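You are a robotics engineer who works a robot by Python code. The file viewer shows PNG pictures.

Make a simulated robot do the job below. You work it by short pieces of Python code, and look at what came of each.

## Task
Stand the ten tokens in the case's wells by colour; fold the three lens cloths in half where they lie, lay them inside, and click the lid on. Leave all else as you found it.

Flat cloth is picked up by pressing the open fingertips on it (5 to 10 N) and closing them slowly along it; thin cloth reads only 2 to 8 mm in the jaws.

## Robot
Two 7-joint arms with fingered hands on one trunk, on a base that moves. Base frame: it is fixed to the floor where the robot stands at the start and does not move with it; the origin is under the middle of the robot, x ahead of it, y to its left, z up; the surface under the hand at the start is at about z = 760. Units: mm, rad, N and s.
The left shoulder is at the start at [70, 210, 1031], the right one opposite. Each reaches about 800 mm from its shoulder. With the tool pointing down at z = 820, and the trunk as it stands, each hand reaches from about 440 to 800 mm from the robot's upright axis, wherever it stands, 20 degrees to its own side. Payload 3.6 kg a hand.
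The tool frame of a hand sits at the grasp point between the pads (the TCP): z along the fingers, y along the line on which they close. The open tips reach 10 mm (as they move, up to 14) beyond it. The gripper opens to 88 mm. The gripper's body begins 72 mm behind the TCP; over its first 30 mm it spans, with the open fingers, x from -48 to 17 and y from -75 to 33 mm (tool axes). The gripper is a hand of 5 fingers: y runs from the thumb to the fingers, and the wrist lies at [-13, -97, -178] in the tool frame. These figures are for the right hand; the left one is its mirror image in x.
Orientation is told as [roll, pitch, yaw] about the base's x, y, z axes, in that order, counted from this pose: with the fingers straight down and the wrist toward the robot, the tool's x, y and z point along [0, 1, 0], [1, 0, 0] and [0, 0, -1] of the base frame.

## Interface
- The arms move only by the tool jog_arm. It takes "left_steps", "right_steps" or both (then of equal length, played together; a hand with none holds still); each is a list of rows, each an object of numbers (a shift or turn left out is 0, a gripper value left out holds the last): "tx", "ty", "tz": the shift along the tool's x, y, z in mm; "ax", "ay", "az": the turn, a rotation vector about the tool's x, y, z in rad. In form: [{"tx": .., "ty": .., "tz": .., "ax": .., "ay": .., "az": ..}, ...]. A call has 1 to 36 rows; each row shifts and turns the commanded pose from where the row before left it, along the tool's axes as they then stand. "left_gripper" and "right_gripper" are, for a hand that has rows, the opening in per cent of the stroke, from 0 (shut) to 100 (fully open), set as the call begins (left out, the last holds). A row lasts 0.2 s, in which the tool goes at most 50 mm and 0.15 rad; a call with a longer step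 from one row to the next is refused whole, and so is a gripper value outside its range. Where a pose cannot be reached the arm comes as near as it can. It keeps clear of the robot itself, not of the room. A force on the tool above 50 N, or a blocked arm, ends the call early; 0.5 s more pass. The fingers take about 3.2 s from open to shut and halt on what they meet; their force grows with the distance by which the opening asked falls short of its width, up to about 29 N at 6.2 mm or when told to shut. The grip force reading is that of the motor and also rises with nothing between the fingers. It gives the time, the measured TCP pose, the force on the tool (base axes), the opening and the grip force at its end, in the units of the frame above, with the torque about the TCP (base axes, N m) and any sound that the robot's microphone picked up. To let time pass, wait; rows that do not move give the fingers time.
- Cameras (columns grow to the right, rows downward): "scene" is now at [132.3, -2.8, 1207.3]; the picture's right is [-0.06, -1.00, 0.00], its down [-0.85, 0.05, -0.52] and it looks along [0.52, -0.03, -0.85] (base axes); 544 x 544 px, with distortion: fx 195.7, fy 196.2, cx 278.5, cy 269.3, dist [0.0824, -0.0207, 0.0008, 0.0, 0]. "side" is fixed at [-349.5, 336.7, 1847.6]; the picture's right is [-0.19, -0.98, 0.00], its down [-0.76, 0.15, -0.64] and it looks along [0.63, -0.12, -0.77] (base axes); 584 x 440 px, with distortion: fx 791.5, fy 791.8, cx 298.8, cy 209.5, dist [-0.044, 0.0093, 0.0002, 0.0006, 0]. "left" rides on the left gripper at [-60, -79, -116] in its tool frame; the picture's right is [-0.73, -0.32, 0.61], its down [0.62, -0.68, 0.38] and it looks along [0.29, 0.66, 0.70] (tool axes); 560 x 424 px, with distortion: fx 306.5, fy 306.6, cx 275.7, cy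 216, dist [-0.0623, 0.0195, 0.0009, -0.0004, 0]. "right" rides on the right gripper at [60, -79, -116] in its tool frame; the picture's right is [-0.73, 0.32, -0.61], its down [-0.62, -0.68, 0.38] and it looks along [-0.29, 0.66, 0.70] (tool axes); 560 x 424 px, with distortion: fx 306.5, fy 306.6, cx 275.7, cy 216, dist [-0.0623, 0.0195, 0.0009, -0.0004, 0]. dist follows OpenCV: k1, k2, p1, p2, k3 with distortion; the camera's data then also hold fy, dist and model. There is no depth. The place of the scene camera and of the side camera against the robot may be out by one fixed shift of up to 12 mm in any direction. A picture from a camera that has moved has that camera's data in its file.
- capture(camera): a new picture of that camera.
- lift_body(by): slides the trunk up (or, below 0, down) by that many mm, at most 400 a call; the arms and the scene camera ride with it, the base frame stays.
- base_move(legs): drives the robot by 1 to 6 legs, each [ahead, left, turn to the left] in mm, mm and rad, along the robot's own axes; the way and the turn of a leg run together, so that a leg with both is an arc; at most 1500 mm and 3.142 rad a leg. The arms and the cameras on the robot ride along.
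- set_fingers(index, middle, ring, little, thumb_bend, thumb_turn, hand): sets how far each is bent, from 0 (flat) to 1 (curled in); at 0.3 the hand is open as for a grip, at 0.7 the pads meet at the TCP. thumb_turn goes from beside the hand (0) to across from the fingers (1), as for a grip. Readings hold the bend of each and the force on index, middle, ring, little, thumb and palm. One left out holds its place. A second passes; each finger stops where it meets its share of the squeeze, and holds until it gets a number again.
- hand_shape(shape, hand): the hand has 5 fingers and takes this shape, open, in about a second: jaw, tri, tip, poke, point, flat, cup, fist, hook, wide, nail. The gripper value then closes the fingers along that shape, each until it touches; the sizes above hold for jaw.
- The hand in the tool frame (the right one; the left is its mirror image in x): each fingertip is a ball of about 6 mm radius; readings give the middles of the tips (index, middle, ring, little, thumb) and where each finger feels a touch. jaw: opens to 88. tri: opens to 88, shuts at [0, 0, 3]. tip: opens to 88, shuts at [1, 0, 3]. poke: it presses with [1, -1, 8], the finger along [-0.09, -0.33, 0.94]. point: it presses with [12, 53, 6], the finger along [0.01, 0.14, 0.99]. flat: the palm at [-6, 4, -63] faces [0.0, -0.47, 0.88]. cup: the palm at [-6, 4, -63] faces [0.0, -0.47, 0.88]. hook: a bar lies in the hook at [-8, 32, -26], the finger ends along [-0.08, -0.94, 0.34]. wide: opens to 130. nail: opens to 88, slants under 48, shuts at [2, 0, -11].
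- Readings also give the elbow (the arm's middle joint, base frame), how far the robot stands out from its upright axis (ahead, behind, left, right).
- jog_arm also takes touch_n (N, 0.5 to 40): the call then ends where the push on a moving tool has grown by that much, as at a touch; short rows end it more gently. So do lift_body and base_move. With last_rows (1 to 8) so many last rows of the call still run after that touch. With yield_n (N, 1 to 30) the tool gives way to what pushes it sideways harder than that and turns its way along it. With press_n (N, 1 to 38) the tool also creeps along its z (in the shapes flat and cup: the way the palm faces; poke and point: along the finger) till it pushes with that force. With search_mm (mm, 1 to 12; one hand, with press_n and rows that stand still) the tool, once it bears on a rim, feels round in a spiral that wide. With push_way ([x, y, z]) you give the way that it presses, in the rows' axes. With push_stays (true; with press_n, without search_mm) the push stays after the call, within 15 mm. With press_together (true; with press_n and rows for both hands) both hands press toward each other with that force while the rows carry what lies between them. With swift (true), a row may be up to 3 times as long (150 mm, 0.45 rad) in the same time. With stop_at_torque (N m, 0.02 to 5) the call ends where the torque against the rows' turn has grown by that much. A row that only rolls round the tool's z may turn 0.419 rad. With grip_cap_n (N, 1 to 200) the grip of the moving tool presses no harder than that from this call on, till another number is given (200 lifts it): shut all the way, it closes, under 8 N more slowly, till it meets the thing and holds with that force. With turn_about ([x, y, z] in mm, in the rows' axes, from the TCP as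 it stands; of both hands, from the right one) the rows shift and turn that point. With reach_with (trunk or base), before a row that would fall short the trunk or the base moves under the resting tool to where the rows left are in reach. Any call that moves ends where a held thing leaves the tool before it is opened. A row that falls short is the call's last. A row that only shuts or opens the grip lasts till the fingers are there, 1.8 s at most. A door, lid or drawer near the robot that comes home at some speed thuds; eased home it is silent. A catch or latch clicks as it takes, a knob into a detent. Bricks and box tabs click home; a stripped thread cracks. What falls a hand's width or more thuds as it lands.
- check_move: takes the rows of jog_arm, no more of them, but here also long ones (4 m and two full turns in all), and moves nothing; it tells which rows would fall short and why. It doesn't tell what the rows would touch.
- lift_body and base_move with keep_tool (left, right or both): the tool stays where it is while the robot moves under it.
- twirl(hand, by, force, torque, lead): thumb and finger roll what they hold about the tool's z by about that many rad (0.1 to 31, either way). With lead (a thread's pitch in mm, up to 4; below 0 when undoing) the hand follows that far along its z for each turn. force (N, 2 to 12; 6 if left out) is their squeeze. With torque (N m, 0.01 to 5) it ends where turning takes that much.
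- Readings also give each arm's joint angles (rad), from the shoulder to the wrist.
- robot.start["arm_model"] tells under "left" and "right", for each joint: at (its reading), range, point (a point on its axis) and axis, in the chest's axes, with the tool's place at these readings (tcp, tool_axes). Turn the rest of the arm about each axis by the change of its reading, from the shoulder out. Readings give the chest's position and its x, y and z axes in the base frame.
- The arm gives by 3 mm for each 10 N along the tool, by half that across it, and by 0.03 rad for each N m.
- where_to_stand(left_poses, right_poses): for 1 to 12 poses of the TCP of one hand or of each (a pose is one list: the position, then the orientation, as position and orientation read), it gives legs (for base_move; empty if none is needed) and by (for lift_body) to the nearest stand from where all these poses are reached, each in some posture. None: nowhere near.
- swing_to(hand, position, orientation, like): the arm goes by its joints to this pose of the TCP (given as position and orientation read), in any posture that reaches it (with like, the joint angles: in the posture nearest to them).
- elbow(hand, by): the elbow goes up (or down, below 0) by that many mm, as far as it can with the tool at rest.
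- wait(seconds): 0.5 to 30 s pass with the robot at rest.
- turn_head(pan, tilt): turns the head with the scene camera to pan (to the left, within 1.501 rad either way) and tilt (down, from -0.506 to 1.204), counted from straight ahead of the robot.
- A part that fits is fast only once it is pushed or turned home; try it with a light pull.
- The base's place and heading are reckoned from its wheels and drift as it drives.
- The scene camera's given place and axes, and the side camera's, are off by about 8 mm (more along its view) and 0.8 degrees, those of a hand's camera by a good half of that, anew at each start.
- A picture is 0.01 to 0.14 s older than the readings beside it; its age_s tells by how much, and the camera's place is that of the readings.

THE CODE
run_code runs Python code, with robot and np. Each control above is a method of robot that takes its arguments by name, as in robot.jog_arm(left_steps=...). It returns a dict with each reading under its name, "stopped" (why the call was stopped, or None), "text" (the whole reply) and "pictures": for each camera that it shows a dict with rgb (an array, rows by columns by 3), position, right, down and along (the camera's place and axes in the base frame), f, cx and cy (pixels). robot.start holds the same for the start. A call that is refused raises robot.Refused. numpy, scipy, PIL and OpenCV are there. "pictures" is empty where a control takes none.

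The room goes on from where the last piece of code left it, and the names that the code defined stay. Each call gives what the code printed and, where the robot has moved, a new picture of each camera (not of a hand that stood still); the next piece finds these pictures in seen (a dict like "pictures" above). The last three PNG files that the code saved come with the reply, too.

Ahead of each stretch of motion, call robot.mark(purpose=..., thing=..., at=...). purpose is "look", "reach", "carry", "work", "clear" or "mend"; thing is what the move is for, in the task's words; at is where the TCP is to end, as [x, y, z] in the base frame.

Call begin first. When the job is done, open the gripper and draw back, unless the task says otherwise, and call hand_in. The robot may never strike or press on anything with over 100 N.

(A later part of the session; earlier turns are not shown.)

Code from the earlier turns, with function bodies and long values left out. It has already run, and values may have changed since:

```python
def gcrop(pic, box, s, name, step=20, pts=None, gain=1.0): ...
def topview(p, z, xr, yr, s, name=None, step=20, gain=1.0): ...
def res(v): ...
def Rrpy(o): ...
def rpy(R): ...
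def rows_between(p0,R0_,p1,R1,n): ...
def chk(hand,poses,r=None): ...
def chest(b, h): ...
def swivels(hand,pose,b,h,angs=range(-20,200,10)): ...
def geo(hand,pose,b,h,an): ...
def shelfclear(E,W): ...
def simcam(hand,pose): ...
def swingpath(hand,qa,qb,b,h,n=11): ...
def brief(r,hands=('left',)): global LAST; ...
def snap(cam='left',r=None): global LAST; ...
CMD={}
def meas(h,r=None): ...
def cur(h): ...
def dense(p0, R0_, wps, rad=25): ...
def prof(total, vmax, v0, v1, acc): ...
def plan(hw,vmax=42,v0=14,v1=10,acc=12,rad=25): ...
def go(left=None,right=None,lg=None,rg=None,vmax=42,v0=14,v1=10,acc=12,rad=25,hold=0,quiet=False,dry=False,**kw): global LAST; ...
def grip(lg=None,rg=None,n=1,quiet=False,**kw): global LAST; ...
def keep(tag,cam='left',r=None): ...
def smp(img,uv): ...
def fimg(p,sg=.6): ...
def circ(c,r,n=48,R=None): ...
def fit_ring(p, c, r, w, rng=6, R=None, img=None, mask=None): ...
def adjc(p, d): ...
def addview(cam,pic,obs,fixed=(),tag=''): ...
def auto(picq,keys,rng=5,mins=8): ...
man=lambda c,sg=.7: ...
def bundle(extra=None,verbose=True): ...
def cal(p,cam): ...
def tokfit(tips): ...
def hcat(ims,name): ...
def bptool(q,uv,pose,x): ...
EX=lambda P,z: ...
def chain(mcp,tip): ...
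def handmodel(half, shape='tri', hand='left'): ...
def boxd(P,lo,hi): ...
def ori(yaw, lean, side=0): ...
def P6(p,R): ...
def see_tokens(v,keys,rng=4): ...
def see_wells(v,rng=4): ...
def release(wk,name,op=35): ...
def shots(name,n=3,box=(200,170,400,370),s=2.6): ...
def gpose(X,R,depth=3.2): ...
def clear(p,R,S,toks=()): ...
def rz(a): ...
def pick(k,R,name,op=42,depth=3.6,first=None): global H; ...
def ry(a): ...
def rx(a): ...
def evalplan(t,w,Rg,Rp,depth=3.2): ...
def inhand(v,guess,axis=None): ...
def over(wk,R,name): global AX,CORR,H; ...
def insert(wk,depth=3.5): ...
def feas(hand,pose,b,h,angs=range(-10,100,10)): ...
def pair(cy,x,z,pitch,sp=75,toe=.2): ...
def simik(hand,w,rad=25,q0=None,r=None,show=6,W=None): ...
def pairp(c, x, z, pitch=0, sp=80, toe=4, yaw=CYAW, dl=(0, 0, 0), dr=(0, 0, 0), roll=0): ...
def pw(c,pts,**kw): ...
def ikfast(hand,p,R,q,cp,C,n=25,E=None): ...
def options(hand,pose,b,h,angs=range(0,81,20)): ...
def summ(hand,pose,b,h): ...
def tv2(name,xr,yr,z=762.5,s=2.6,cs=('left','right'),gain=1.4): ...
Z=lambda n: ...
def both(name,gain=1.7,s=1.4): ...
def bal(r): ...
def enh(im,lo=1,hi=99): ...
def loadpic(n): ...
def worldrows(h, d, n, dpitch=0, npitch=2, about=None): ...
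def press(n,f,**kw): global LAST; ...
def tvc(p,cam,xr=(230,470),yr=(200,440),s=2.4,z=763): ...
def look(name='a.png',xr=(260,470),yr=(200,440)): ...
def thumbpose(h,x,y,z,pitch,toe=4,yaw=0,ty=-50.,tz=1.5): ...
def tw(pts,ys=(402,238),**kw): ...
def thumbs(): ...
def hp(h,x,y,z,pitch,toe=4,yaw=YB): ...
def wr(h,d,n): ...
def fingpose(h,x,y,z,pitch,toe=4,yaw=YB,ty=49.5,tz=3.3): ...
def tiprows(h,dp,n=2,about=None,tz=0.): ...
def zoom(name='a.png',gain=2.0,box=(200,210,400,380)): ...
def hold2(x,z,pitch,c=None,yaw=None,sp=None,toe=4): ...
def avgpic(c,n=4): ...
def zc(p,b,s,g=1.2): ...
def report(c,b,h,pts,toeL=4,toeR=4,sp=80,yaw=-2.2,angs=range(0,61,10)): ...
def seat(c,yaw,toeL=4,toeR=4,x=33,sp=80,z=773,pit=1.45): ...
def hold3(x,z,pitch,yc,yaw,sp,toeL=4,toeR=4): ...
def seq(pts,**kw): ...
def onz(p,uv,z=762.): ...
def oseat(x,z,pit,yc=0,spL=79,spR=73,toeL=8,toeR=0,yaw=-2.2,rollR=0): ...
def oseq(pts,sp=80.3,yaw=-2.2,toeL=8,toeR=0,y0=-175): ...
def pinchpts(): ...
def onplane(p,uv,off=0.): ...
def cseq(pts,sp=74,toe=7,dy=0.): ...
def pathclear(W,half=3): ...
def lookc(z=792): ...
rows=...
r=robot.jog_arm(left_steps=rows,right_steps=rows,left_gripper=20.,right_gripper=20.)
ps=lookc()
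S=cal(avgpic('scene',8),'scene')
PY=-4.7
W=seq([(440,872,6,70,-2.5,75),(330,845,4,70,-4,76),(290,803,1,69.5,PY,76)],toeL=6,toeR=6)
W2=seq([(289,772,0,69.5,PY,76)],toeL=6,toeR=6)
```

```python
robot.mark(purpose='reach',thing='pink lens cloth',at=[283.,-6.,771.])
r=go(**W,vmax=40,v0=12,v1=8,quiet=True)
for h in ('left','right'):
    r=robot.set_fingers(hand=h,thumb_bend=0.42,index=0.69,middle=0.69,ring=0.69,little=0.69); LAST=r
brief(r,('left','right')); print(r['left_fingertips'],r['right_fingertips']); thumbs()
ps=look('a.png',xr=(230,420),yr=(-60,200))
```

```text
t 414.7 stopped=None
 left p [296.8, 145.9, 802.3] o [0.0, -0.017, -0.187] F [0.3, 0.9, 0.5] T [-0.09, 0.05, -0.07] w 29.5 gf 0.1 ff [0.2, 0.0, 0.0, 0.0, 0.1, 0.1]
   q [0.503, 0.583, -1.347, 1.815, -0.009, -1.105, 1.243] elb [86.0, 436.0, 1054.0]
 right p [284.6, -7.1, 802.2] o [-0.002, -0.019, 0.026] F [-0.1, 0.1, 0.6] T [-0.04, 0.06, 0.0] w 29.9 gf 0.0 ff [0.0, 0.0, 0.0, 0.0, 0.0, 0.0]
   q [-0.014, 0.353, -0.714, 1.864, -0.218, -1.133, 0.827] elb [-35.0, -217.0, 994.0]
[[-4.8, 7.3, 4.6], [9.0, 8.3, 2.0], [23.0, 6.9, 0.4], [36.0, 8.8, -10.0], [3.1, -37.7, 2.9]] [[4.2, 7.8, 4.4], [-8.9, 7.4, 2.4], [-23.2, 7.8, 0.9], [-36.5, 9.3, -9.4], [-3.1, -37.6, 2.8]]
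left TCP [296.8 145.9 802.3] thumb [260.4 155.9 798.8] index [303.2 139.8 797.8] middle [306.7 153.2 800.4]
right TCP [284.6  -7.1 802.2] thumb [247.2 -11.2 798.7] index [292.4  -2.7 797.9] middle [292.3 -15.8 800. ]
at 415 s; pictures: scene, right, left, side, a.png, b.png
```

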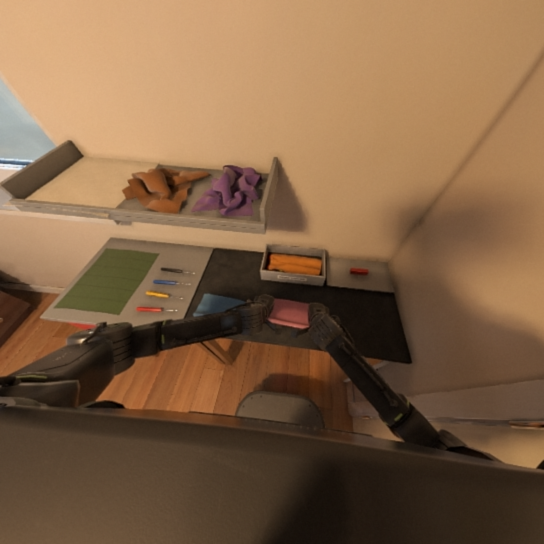

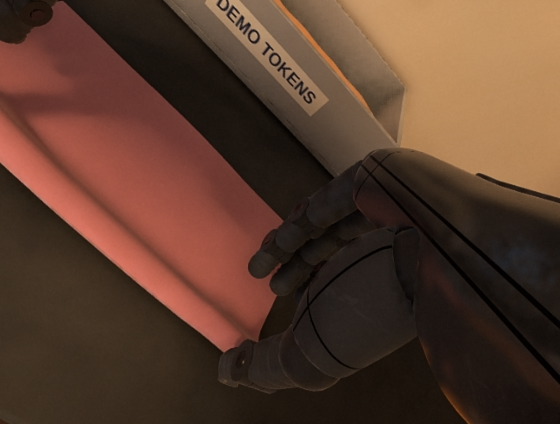

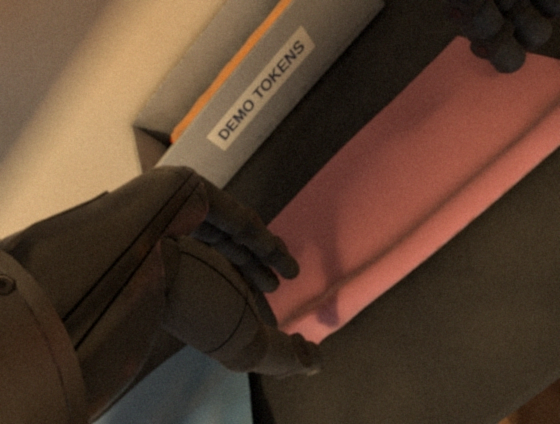

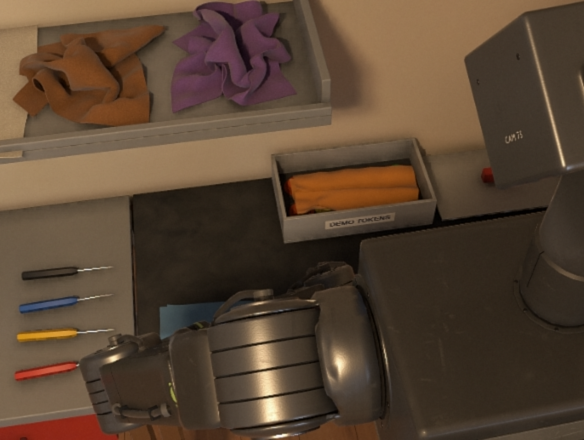

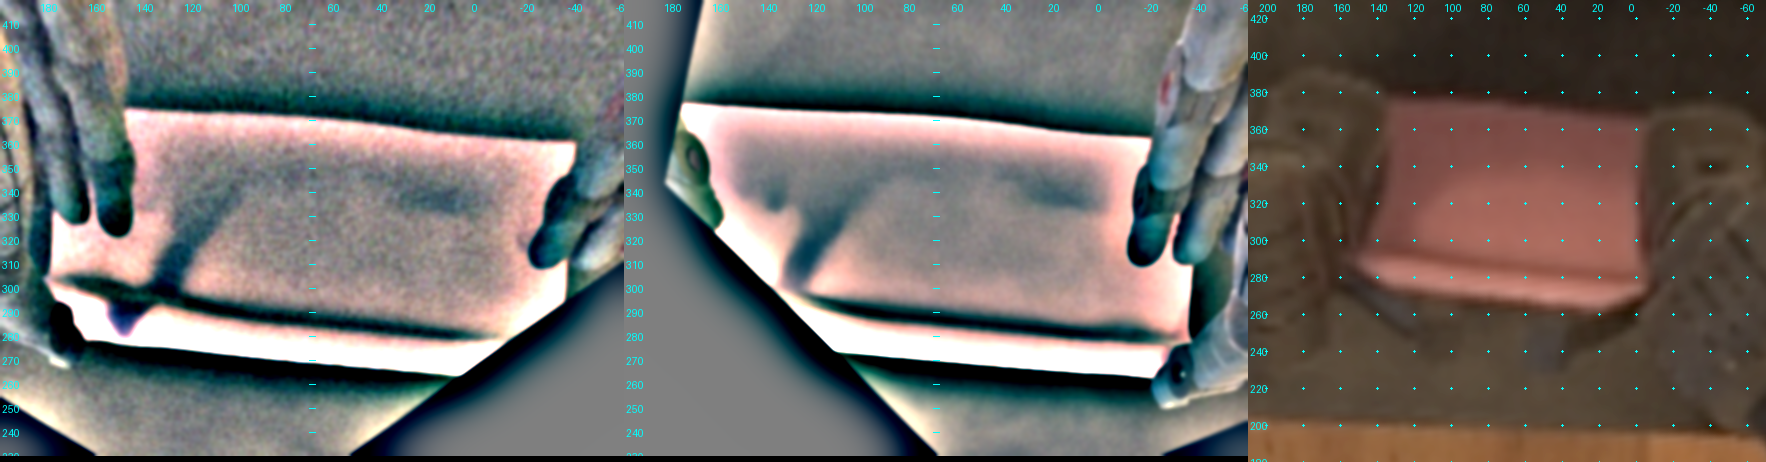

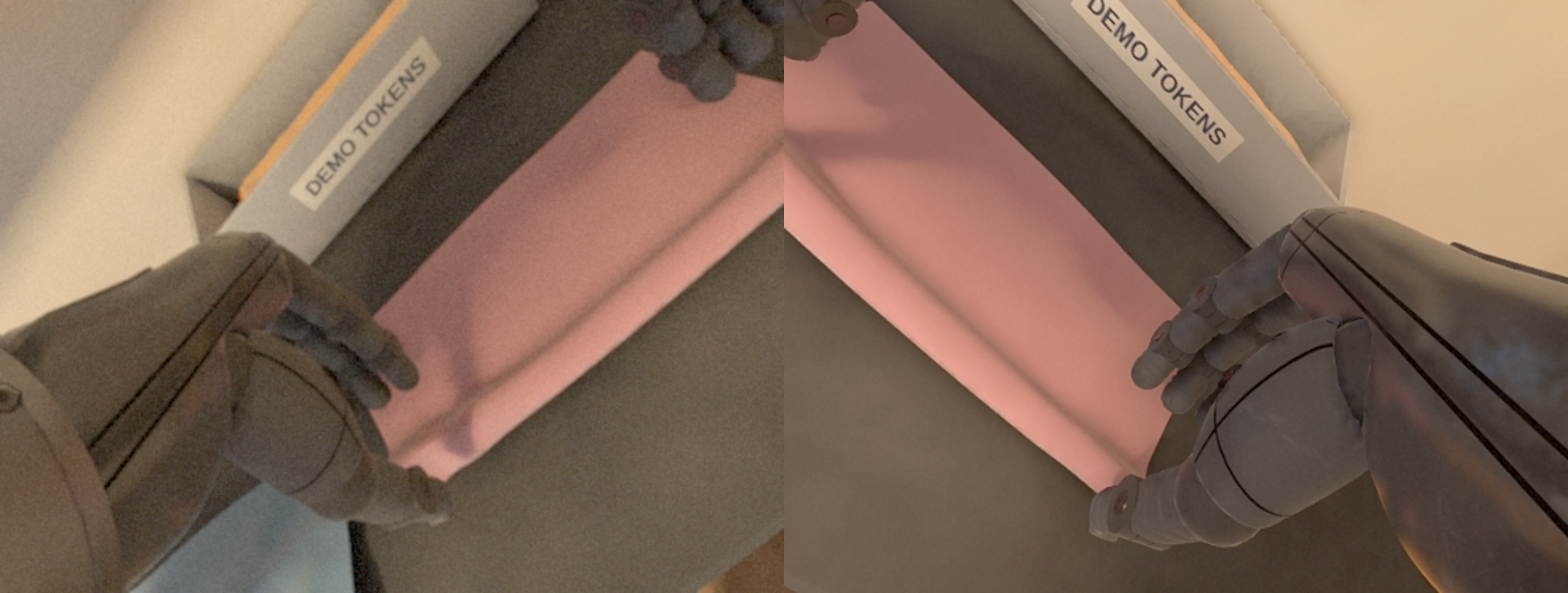

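```python
B0={h:(np.array(LAST[h+'_contact_force']),np.array(LAST[h+'_wrist_torque'])) for h in ('left','right')}
l2=hp('left',294.5,145.5,774.,0.5,toe=6,yaw=PY); r2=hp('right',280.5,-6.5,774.,0.5,toe=6,yaw=PY)
r=go(left=[l2],right=[r2],vmax=12,v0=8,v1=4,quiet=True)
rows=[dict(tz=1.4)]*2+Z(3)
o=press(3,3.5,l=rows,r=rows); thumbs()
if not LAST['stopped'] and min(o[h][0][2] for h in o)>1.5:
    for h in ('left','right'):
        r=robot.set_fingers(hand=h,thumb_bend=0.6); LAST=r
    bal(r); thumbs()
zoom('a.png',box=(200,210,400,400))
```

```text
left z 770.1 pitch -0.007 F [1. 0. 4.] T [-0.02  0.02  0.01] w 29.5 gf 0.0 tips [  5.7   3.    7.    3.5   6.9   0.4 -37.7   2.9] [0.1, 0.0, 0.0, 0.0, 0.0, 0.0]
right z 770.7 pitch -0.01 F [ 0.1 -0.3  2.3] T [-0.01 -0.02 -0.01] w 29.5 gf 0.0 tips [  6.8   2.7   5.4   3.2   7.8   0.9 -37.6   2.8] [0.1, 0.0, 0.1, 0.0, 0.0, 0.0]
left TCP [295.7 146.2 770.1] thumb [259.3 156.3 766.9] index [300.2 139.4 767.1] middle [304.2 153.6 766.7]
right TCP [281.5  -7.3 770.7] thumb [244.  -11.4 767.5] index [288.2  -2.3 768.1] middle [287.2 -15.7 767.6]
left z 770.1 pitch -0.007 F [ 0.7 -0.1  3.8] T [-0.01 -0.01  0.01] w 10.1 gf 0.1 tips [  6.8   2.4   7.    3.5   6.9   0.4 -18.3   1.7] [0.1, 0.0, 0.0, 0.0, 0.0, 0.0]
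right z 770.7 pitch -0.01 F [ 0.4 -0.1  2. ] T [-0.01  0.    0.  ] w 7.9 gf 0.0 tips [  6.8   4.7   6.6   3.2   7.8   0.9 -14.4   2.2] [0.1, 0.0, 0.0, 0.1, 0.1, 0.1]
left TCP [295.8 146.2 770.1] thumb [277.9 150.1 768.3] index [301.6 140.1 767.7] middle [304.3 153.6 766.7]
right TCP [281.2  -7.4 770.7] thumb [266.8  -7.9 768.4] index [287.9  -2.1 766.1] middle [288.1 -15.7 767.6]
at 420 s; pictures: scene, right, left, side, a.png
```

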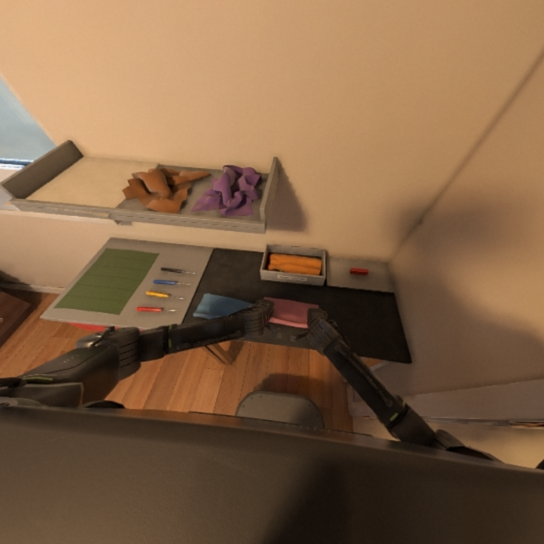

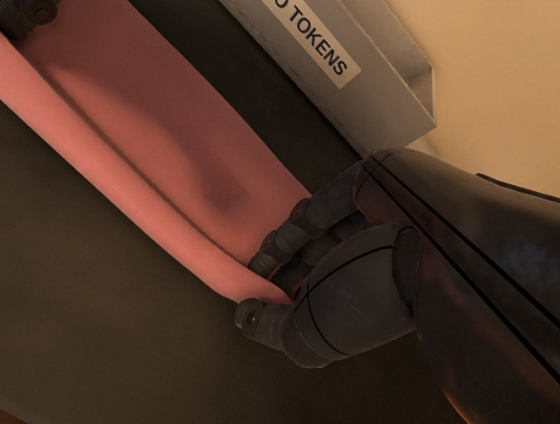

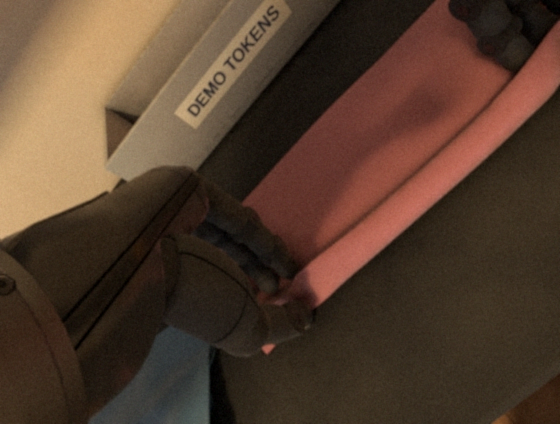

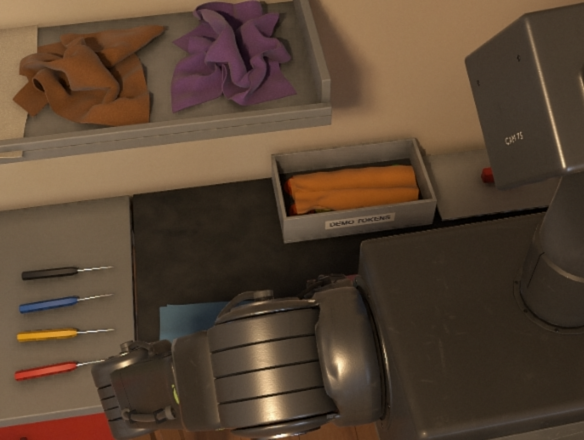

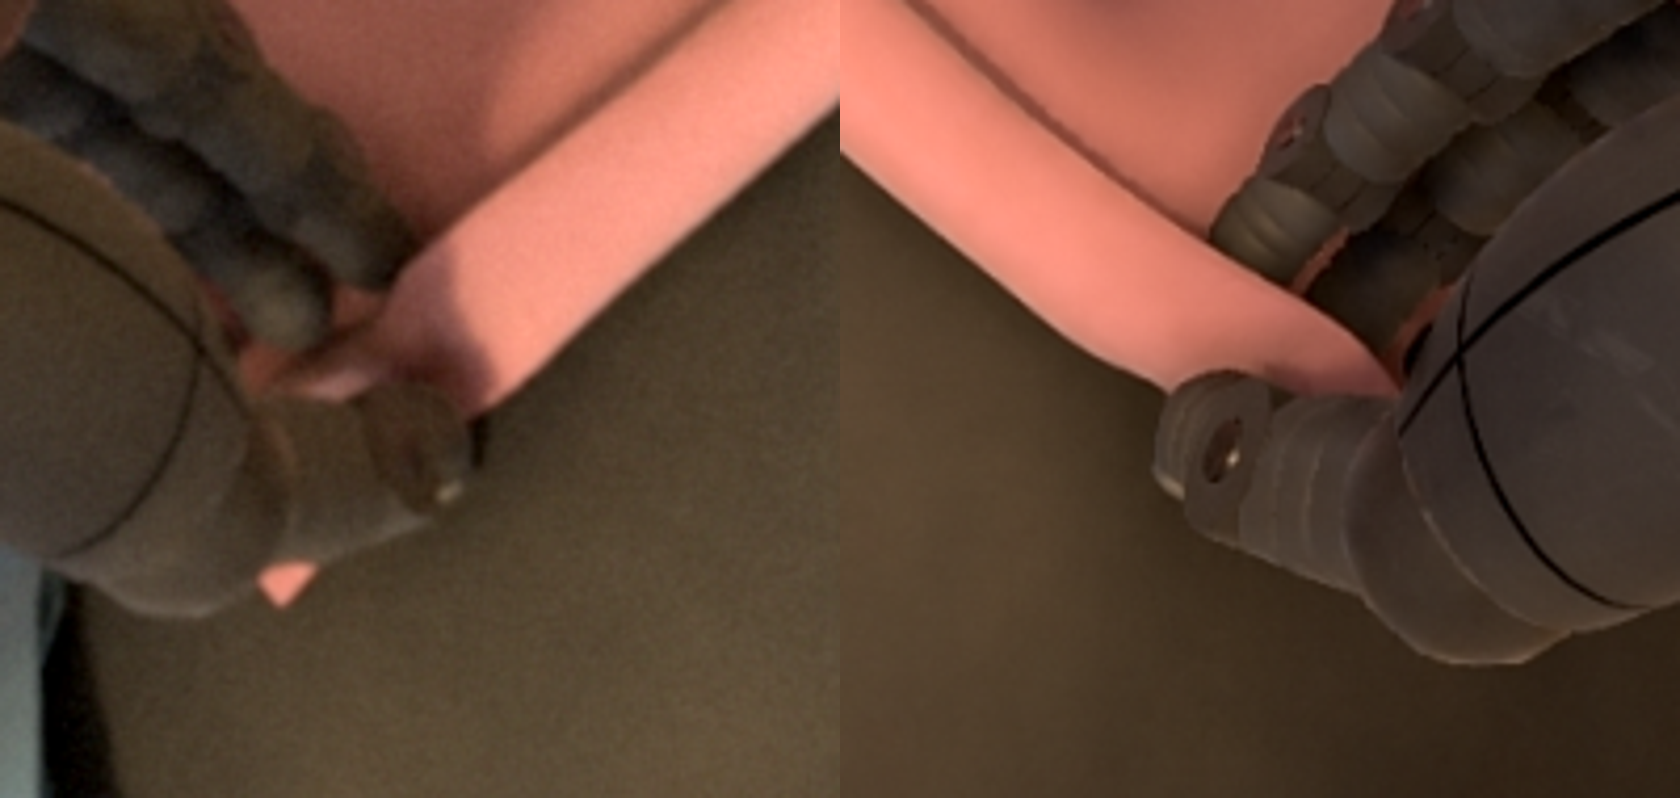

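```python
for h in ('left','right'):
    r=robot.set_fingers(hand=h,thumb_bend=0.77); LAST=r
bal(r); print(r['left_fingertips'],r['right_fingertips'],r['left_bend'],r['right_bend'])
zoom('c.png',box=(200,210,400,400))
CMD.clear(); pl,Rl=meas('left'); pr,Rr=meas('right')
robot.mark(purpose='carry',thing='pink lens cloth',at=[493.,-5.,812.])
r=go(left=[P6(pl+[12,0,36],Rl)],right=[P6(pr+[12,0,36],Rr)],vmax=12,v0=5,v1=8,acc=4)
print(r['left_fingertips'],r['right_fingertips'])
ps=look('a.png',xr=(230,420),yr=(-60,200))
```

```text
left z 770.8 pitch -0.007 F [-0.7  0.3  4.8] T [-0.04  0.    0.  ] w 0.0 gf 0.1 tips [ 9.8  4.2  8.4  3.5  6.9  0.4 -3.3  0.5] [0.0, 0.1, 0.0, 0.0, 0.0, 0.0]
right z 771.1 pitch -0.01 F [-1.5  0.4  3.7] T [-0.01  0.    0.  ] w 0.0 gf 0.0 tips [ 8.8  4.7  6.8  3.7  7.8  0.9 -2.  -0.1] [0.1, 0.0, 0.1, 0.0, 0.0, 0.0]
[[-4.6, 9.8, 4.2], [8.7, 8.4, 3.5], [23.0, 6.9, 0.4], [36.0, 8.8, -10.0], [-1.2, -3.3, 0.5]] [[5.1, 8.8, 4.7], [-10.3, 6.8, 3.7], [-23.2, 7.8, 0.9], [-35.8, 9.1, -10.0], [2.8, -2.0, -0.1]] [0.66, 0.68, 0.69, 0.69, 0.72, 1.0] [0.67, 0.68, 0.68, 0.69, 0.73, 1.0]
t 423.4 stopped=None
 left p [307.2, 146.5, 805.2] o [0.005, -0.005, -0.187] F [0.4, 0.9, 0.1] T [-0.13, 0.06, -0.09] w 0.0 gf 0.0 ff [0.0, 0.1, 0.1, 0.0, 0.0, 0.0]
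   q [0.513, 0.571, -1.323, 1.796, 0.03, -1.108, 1.203] elb [91.0, 433.0, 1054.0]
 right p [292.9, -6.8, 806.0] o [-0.002, -0.01, 0.026] F [0.2, 0.3, -0.2] T [-0.05, 0.04, -0.02] w 0.0 gf 0.1 ff [0.0, 0.0, 0.0, 0.1, 0.0, 0.0]
   q [0.019, 0.351, -0.716, 1.855, -0.188, -1.152, 0.817] elb [-25.0, -217.0, 994.0]
  left joints allow a turn about the tool's z of: [1.047, -0.349] | right joints allow a turn about the tool's z of: [0.698, -4.189]
[[-4.8, 9.8, 4.4], [8.7, 8.4, 3.5], [23.0, 6.9, 0.4], [36.0, 8.8, -10.0], [-1.7, -1.6, -0.2]] [[5.4, 9.8, 4.2], [-10.3, 6.8, 3.7], [-23.2, 7.8, 0.9], [-35.8, 9.1, -10.0], [2.9, 0.0, -0.5]]
at 423 s; pictures: scene, right, left, side, c.png, a.png, b.png
```

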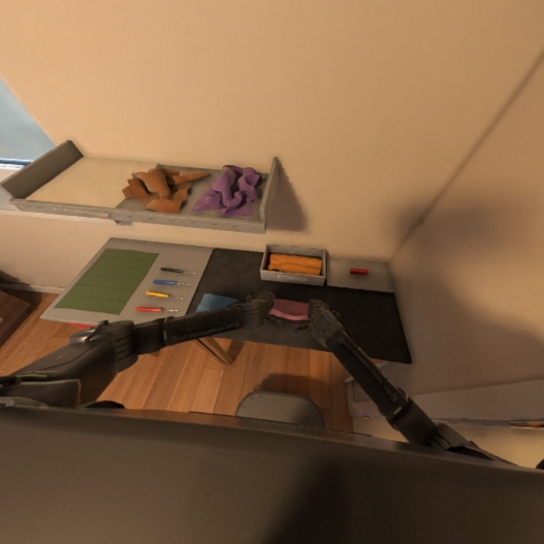

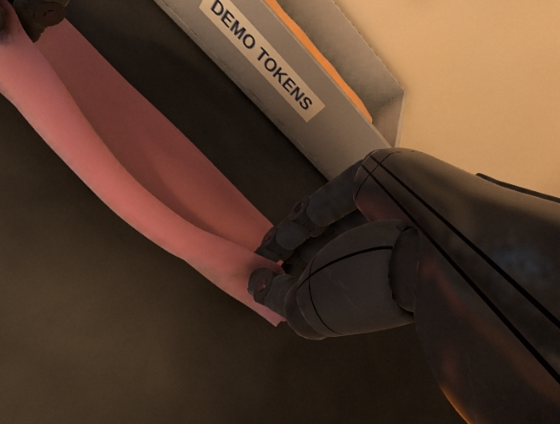

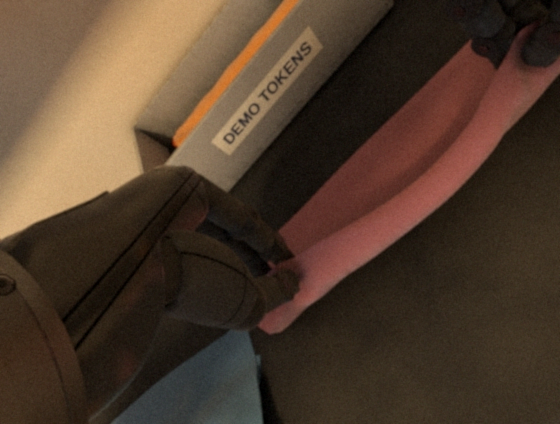

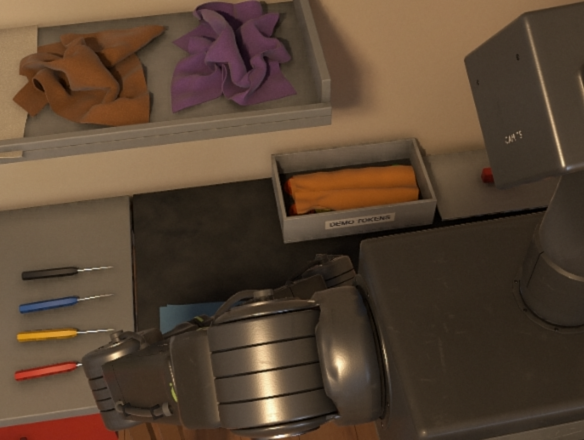

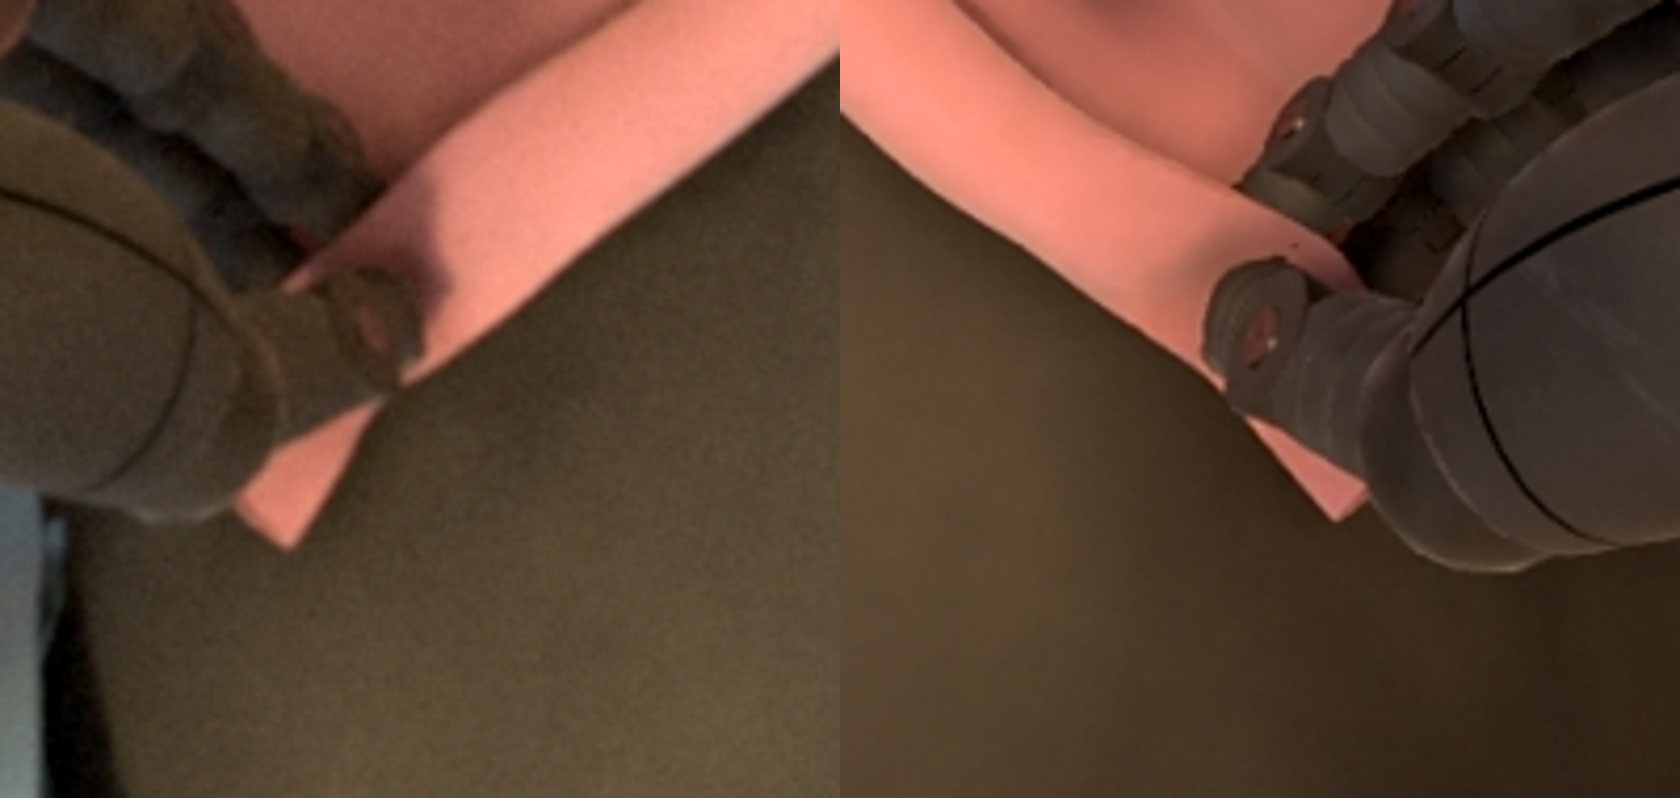

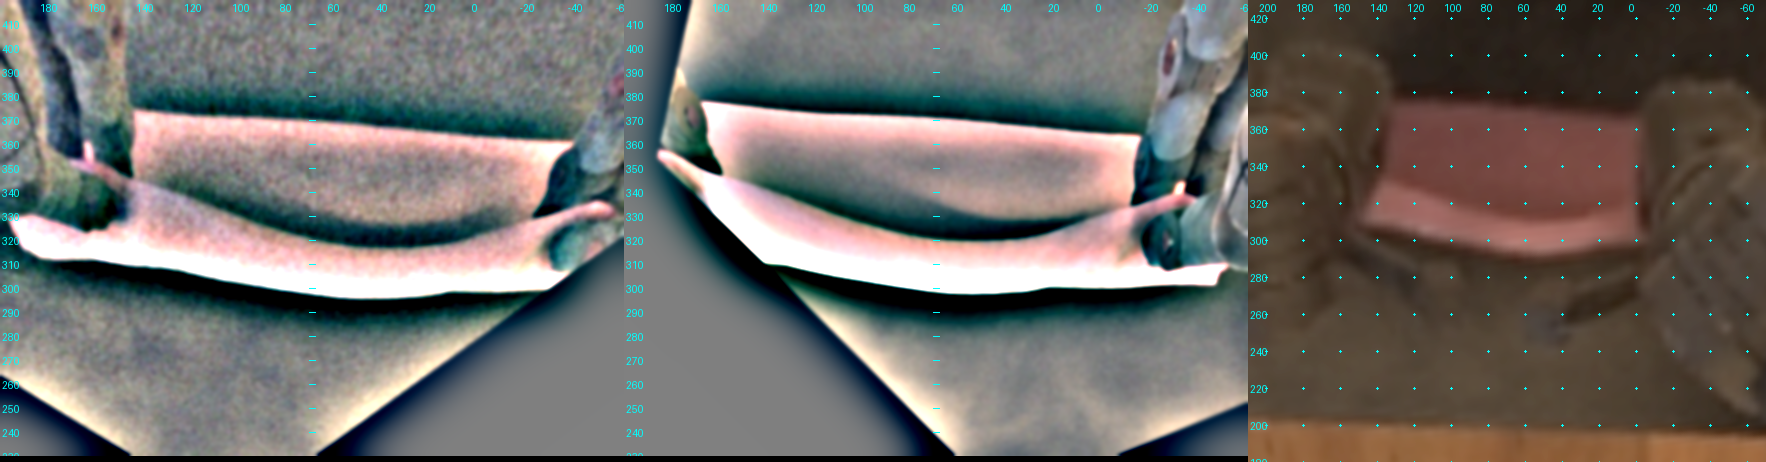

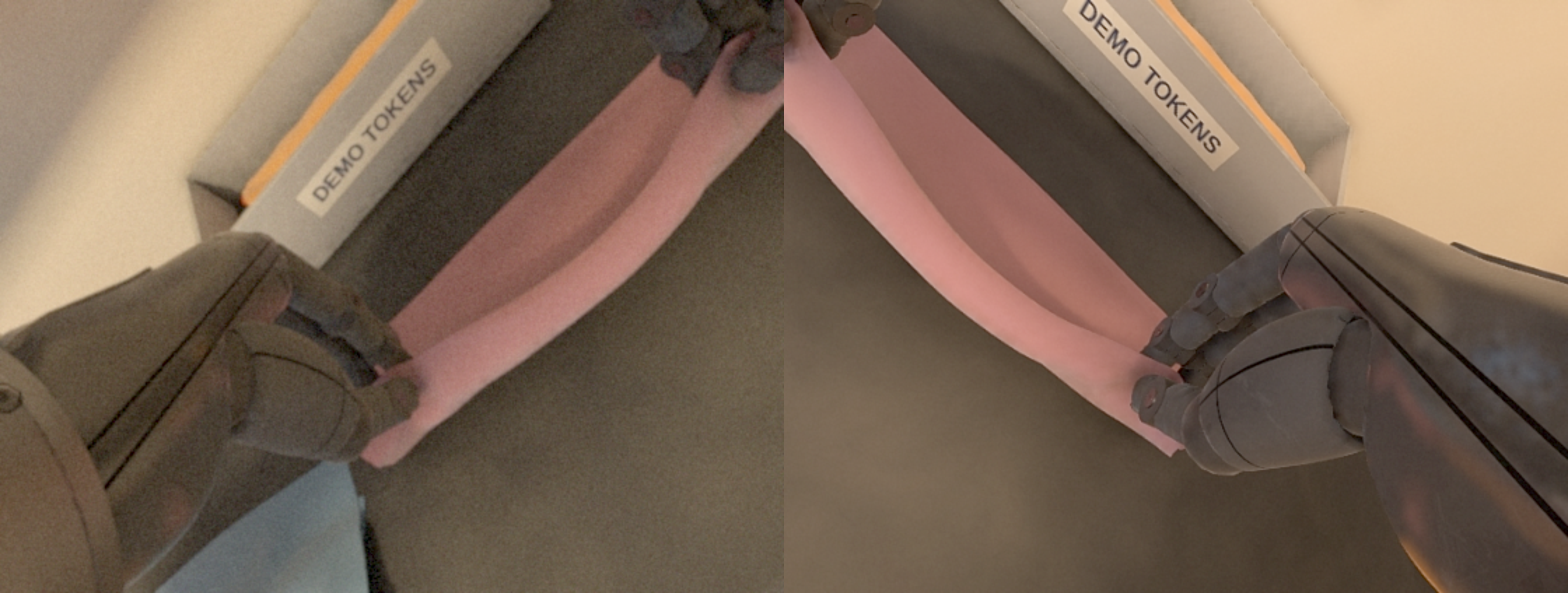

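```python
W=seq([(335,865,8,69.5,-4,77),(375,935,22,70,-2.5,77),(412,955,28,70.5,-1.6,77)],toeL=6,toeR=6)
go(**W,dry=True)
r=go(**W,vmax=30,v0=8,v1=8,acc=7,hold=1)
ps={c:avgpic(c) for c in ('scene','left','right','side')}
hcat([gcrop(ps[c],(0,0,560,424),1.6,None,40,gain=1.7) for c in ('left','right')],'b.png')
```

```text
8 rows every row is in reach
left fingertips at the last pose, as now bent (base frame): [[424.0, 141.0, 955.0], [423.0, 155.0, 955.0], [423.0, 169.0, 958.0], [422.0, 182.0, 969.0], [413.0, 146.0, 953.0]]
right fingertips at the last pose, as now bent (base frame): [[421.0, -1.0, 954.0], [419.0, -16.0, 954.0], [419.0, -29.0, 957.0], [416.0, -42.0, 968.0], [410.0, -5.0, 953.0]]
t 425.9 stopped=None
 left p [413.6, 147.7, 954.1] o [0.049, -0.489, -0.143] F [0.0, 0.2, 0.7] T [0.0, 0.08, -0.07] w 0.0 gf 0.1 ff [0.0, 0.1, 0.0, 0.0, 0.0, 0.0]
   q [0.639, 0.592, -1.227, 1.937, -0.286, -1.161, 1.279] elb [119.0, 440.0, 1078.0]
 right p [410.7, -6.7, 953.4] o [-0.056, -0.49, 0.091] F [1.2, 0.1, 0.6] T [-0.03, 0.18, -0.05] w 0.0 gf 0.1 ff [0.0, 0.0, 0.0, 0.0, 0.0, 0.0]
   q [0.202, 0.353, -0.679, 1.958, -0.377, -1.028, 0.798] elb [29.0, -218.0, 1005.0]
  left joints allow a turn about the tool's z of: [1.571, -0.873] | right joints allow a turn about the tool's z of: [0.873, -5.061]
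at 426 s; pictures: scene, right, left, side, b.png
```

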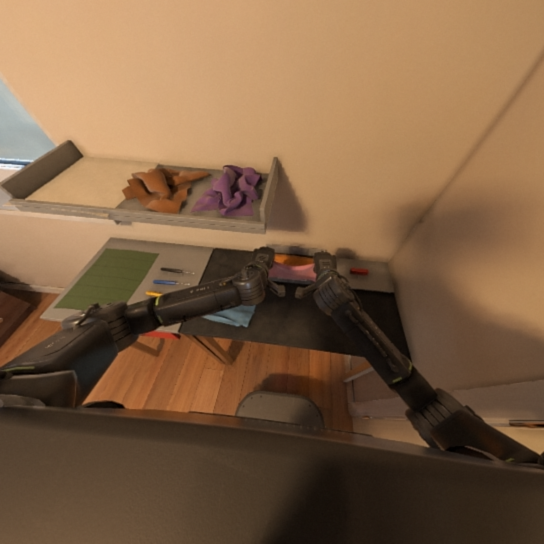

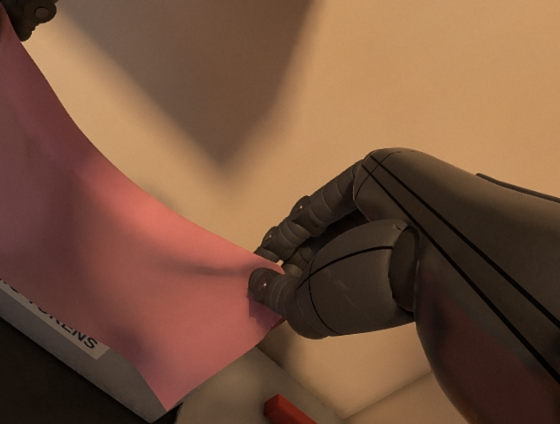

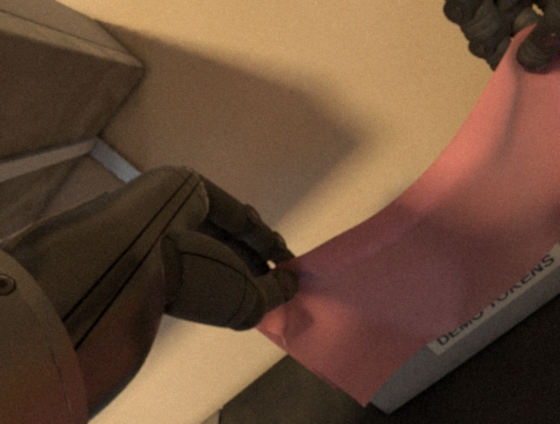

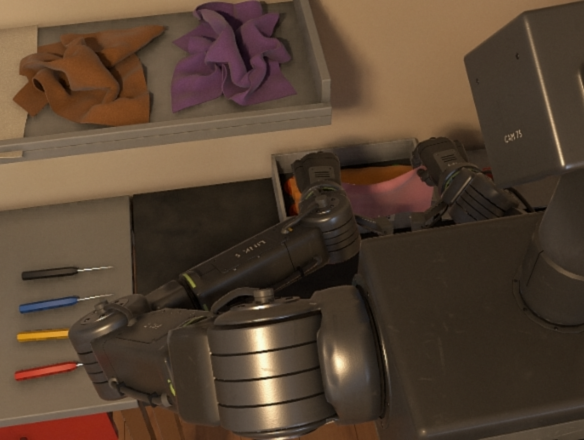

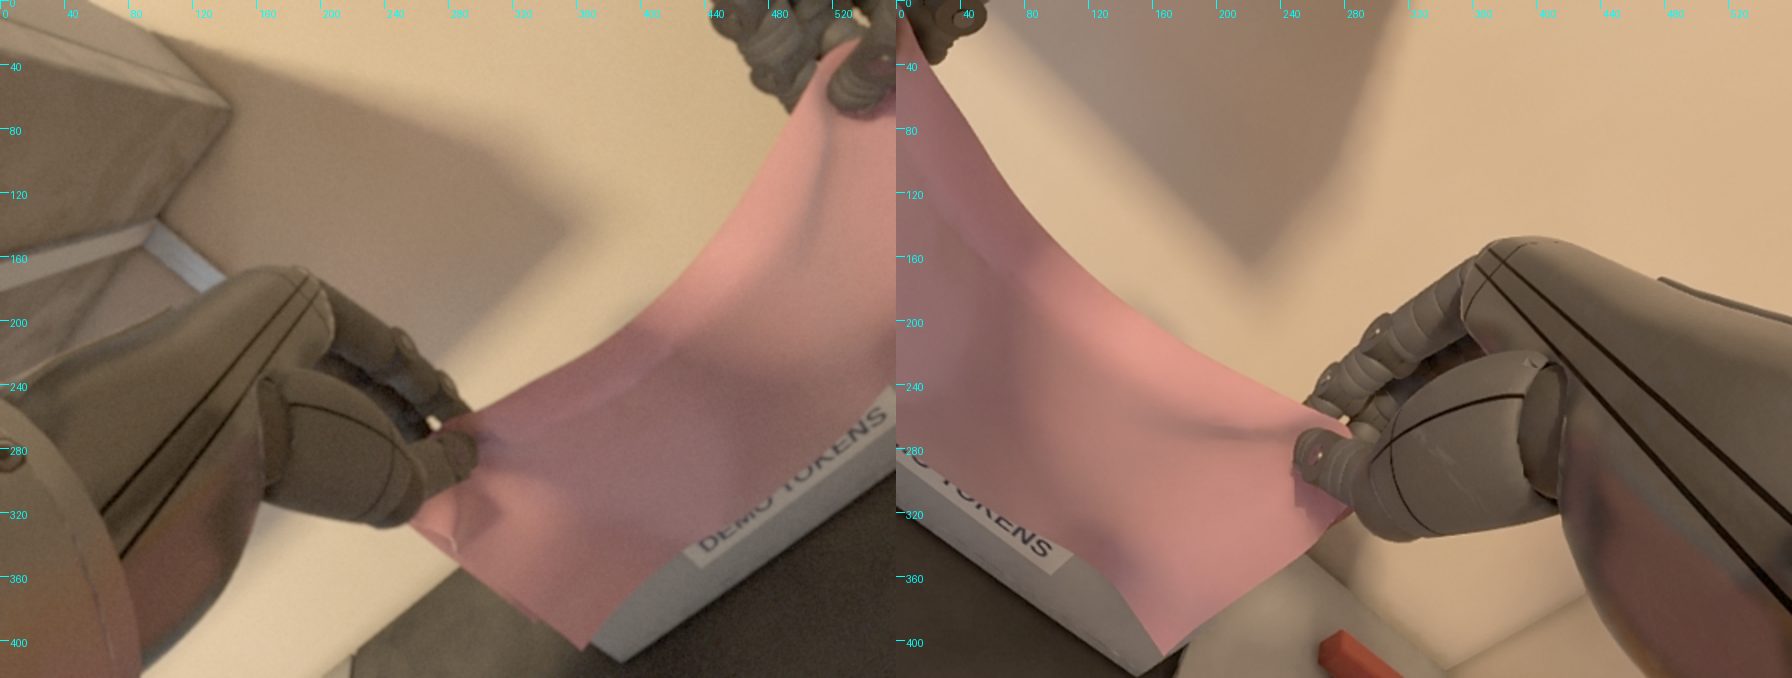

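```python
print(pinchpts())
L_=cal(ps['left'],'left'); R_=cal(ps['right'],'right')
for uv in [(363,406),(334,389),(256,327),(428,345),(500,295),(420,185)]: print('L',uv,onplane(L_,uv),onplane(L_,uv,-8),onplane(L_,uv,8))
for uv in [(168,410),(285,320),(110,348),(40,308),(130,180)]: print('R',uv,onplane(R_,uv),onplane(R_,uv,-8),onplane(R_,uv,8))
hcat([zc(ps['left'],(240,290,400,424),5.5),zc(ps['right'],(140,290,300,424),5.5)],'a.png')
```

```text
{'left': array([417.9, 147.2, 954.5]), 'right': array([415.1,  -6.2, 953.8])}
L (363, 406) [ 112.4 -112.1  842. ] [ 107.2 -101.6  852.6] [ 117.5 -122.7  831.5]
L (334, 389) [114.1 -84.1 870. ] [108.8 -75.2 878.9] [119.3 -93.1 861.1]
L (256, 327) [109.7 -12.2 941.9] [104.7  -7.5 946.7] [114.7 -17.  937.2]
L (428, 345) [  51.6 -102.9  851.2] [ 50.  -92.9 861.2] [  53.2 -112.9  841.2]
L (500, 295) [   0.1 -106.7  847.4] [  1.5 -96.5 857.6] [  -1.3 -117.   837.2]
L (420, 185) [ -4.9 -14.7 939.4] [ -3.2  -9.8 944.3] [ -6.6 -19.6 934.6]
R (168, 410) [-105.2 -111.1  843.1] [-100.1  -99.7  854.5] [-110.3 -122.4  831.7]
R (285, 320) [-101.1  -10.1  944. ] [-96.2  -5.4 948.8] [-105.9  -14.9  939.3]
R (110, 348) [-52.6 -97.  857.1] [-50.9 -86.6 867.6] [ -54.2 -107.5  846.7]
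R (40, 308) [ -11.  -104.3  849.9] [-12.  -93.3 860.8] [  -9.9 -115.2  839. ]
R (130, 180) [ -3.8  -9.8 944.4] [ -5.3  -5.1 949.1] [ -2.2 -14.5 939.6]
at 426 s; pictures: a.png
```

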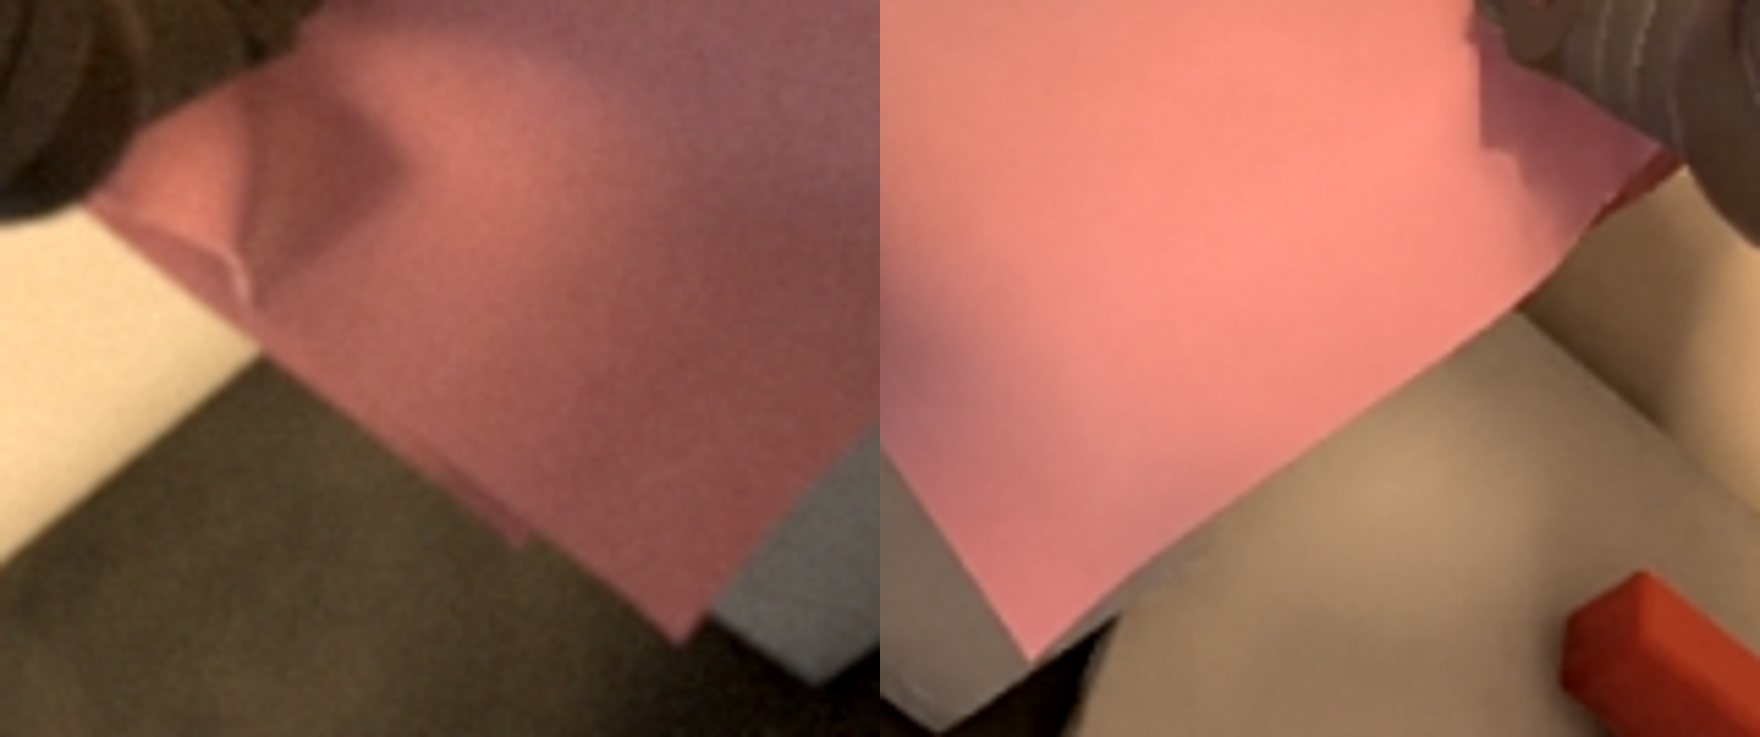

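```python
WA=cseq([(478,950,29),(518,934,32),(562,918,36),(581,905,38)],sp=77,toe=6,dy=-1)
WB=cseq([(580,890,38),(575,880,37),(577,868,37)],sp=77,toe=6,dy=-1)
WC=cseq([(553,837,28),(526,819,16),(511,813,8)],sp=77,toe=6,dy=-1)
pathclear({h:WA[h]+WB[h]+WC[h] for h in WA},half=9)
go(left=WA['left']+WB['left']+WC['left'],right=WA['right']+WB['right']+WC['right'],dry=True)
robot.mark(purpose='carry',thing='pink lens cloth',at=[float(v) for v in WC['right'][-1][:3]])
r=go(**WA,vmax=30,v0=10,v1=6,acc=7,hold=1)
ps={c:avgpic(c) for c in ('scene','left','right','side')}
hcat([gcrop(ps[c],(0,0,560,424),1.4,None,0,gain=1.7) for c in ('left','right')],'b.png')
gcrop(ps['side'],(250,90,480,260),5,'a.png',0,gain=1.3)
```

```text
left [480. 146. 950.] {} shelf 27
left [520. 145. 934.] {} shelf 33
left [564. 143. 918.] {} shelf 59
left [583. 143. 905.] {'wall': 11.6} shelf 78
left [582. 143. 890.] {'wall': 12.6} shelf 93
left [577. 143. 880.] {} shelf 100
left [579. 143. 868.] {} shelf 112
left [555. 144. 837.] {} shelf 116
left [528. 144. 819.] {'left': 10.5} shelf 101
left [513. 145. 813.] {'left': 8.2} shelf 89
right [476.  -8. 950.] {} shelf 134
right [516.  -9. 934.] {} shelf 136
right [560. -11. 918.] {} shelf 150
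right [579. -11. 905.] {'wall': 11.5} shelf 162
right [578. -11. 890.] {'wall': 12.5} shelf 171
right [573. -11. 880.] {} shelf 175
right [575. -11. 868.] {} shelf 184
right [551. -10. 837.] {} shelf 186
right [524. -10. 819.] {'right': 8.8} shelf 176
right [509.  -9. 813.] {'right': 6.2} shelf 168
12 rows every row is in reach
left fingertips at the last pose, as now bent (base frame): [[524.0, 138.0, 810.0], [523.0, 152.0, 811.0], [523.0, 166.0, 814.0], [525.0, 179.0, 824.0], [512.0, 143.0, 812.0]]
right fingertips at the last pose, as now bent (base frame): [[519.0, -4.0, 809.0], [517.0, -19.0, 808.0], [519.0, -32.0, 812.0], [519.0, -45.0, 823.0], [509.0, -8.0, 811.0]]
t 428.9 stopped=None
 left p [582.9, 142.1, 903.9] o [0.08, -0.658, -0.161] F [0.2, 0.5, 0.8] T [-0.01, 0.09, -0.13] w 0.0 gf 0.0 ff [0.1, 0.0, 0.0, 0.1, 0.0, 0.0]
   q [0.782, 0.23, -1.15, 1.005, -0.658, -0.597, 1.578] elb [173.0, 335.0, 1080.0]
 right p [579.6, -11.6, 902.9] o [-0.079, -0.658, 0.103] F [1.5, 0.4, 1.2] T [-0.06, 0.24, -0.1] w 0.0 gf 0.0 ff [0.0, 0.0, 0.1, 0.0, 0.0, 0.0]
   q [0.532, 0.08, -0.55, 1.056, -0.759, -0.422, 1.093] elb [125.0, -139.0, 1036.0]
  left joints allow a turn about the tool's z of: [1.745, -1.222] | right joints allow a turn about the tool's z of: [0.698, -1.92]
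at 429 s; pictures: scene, right, left, side, b.png, a.png
```

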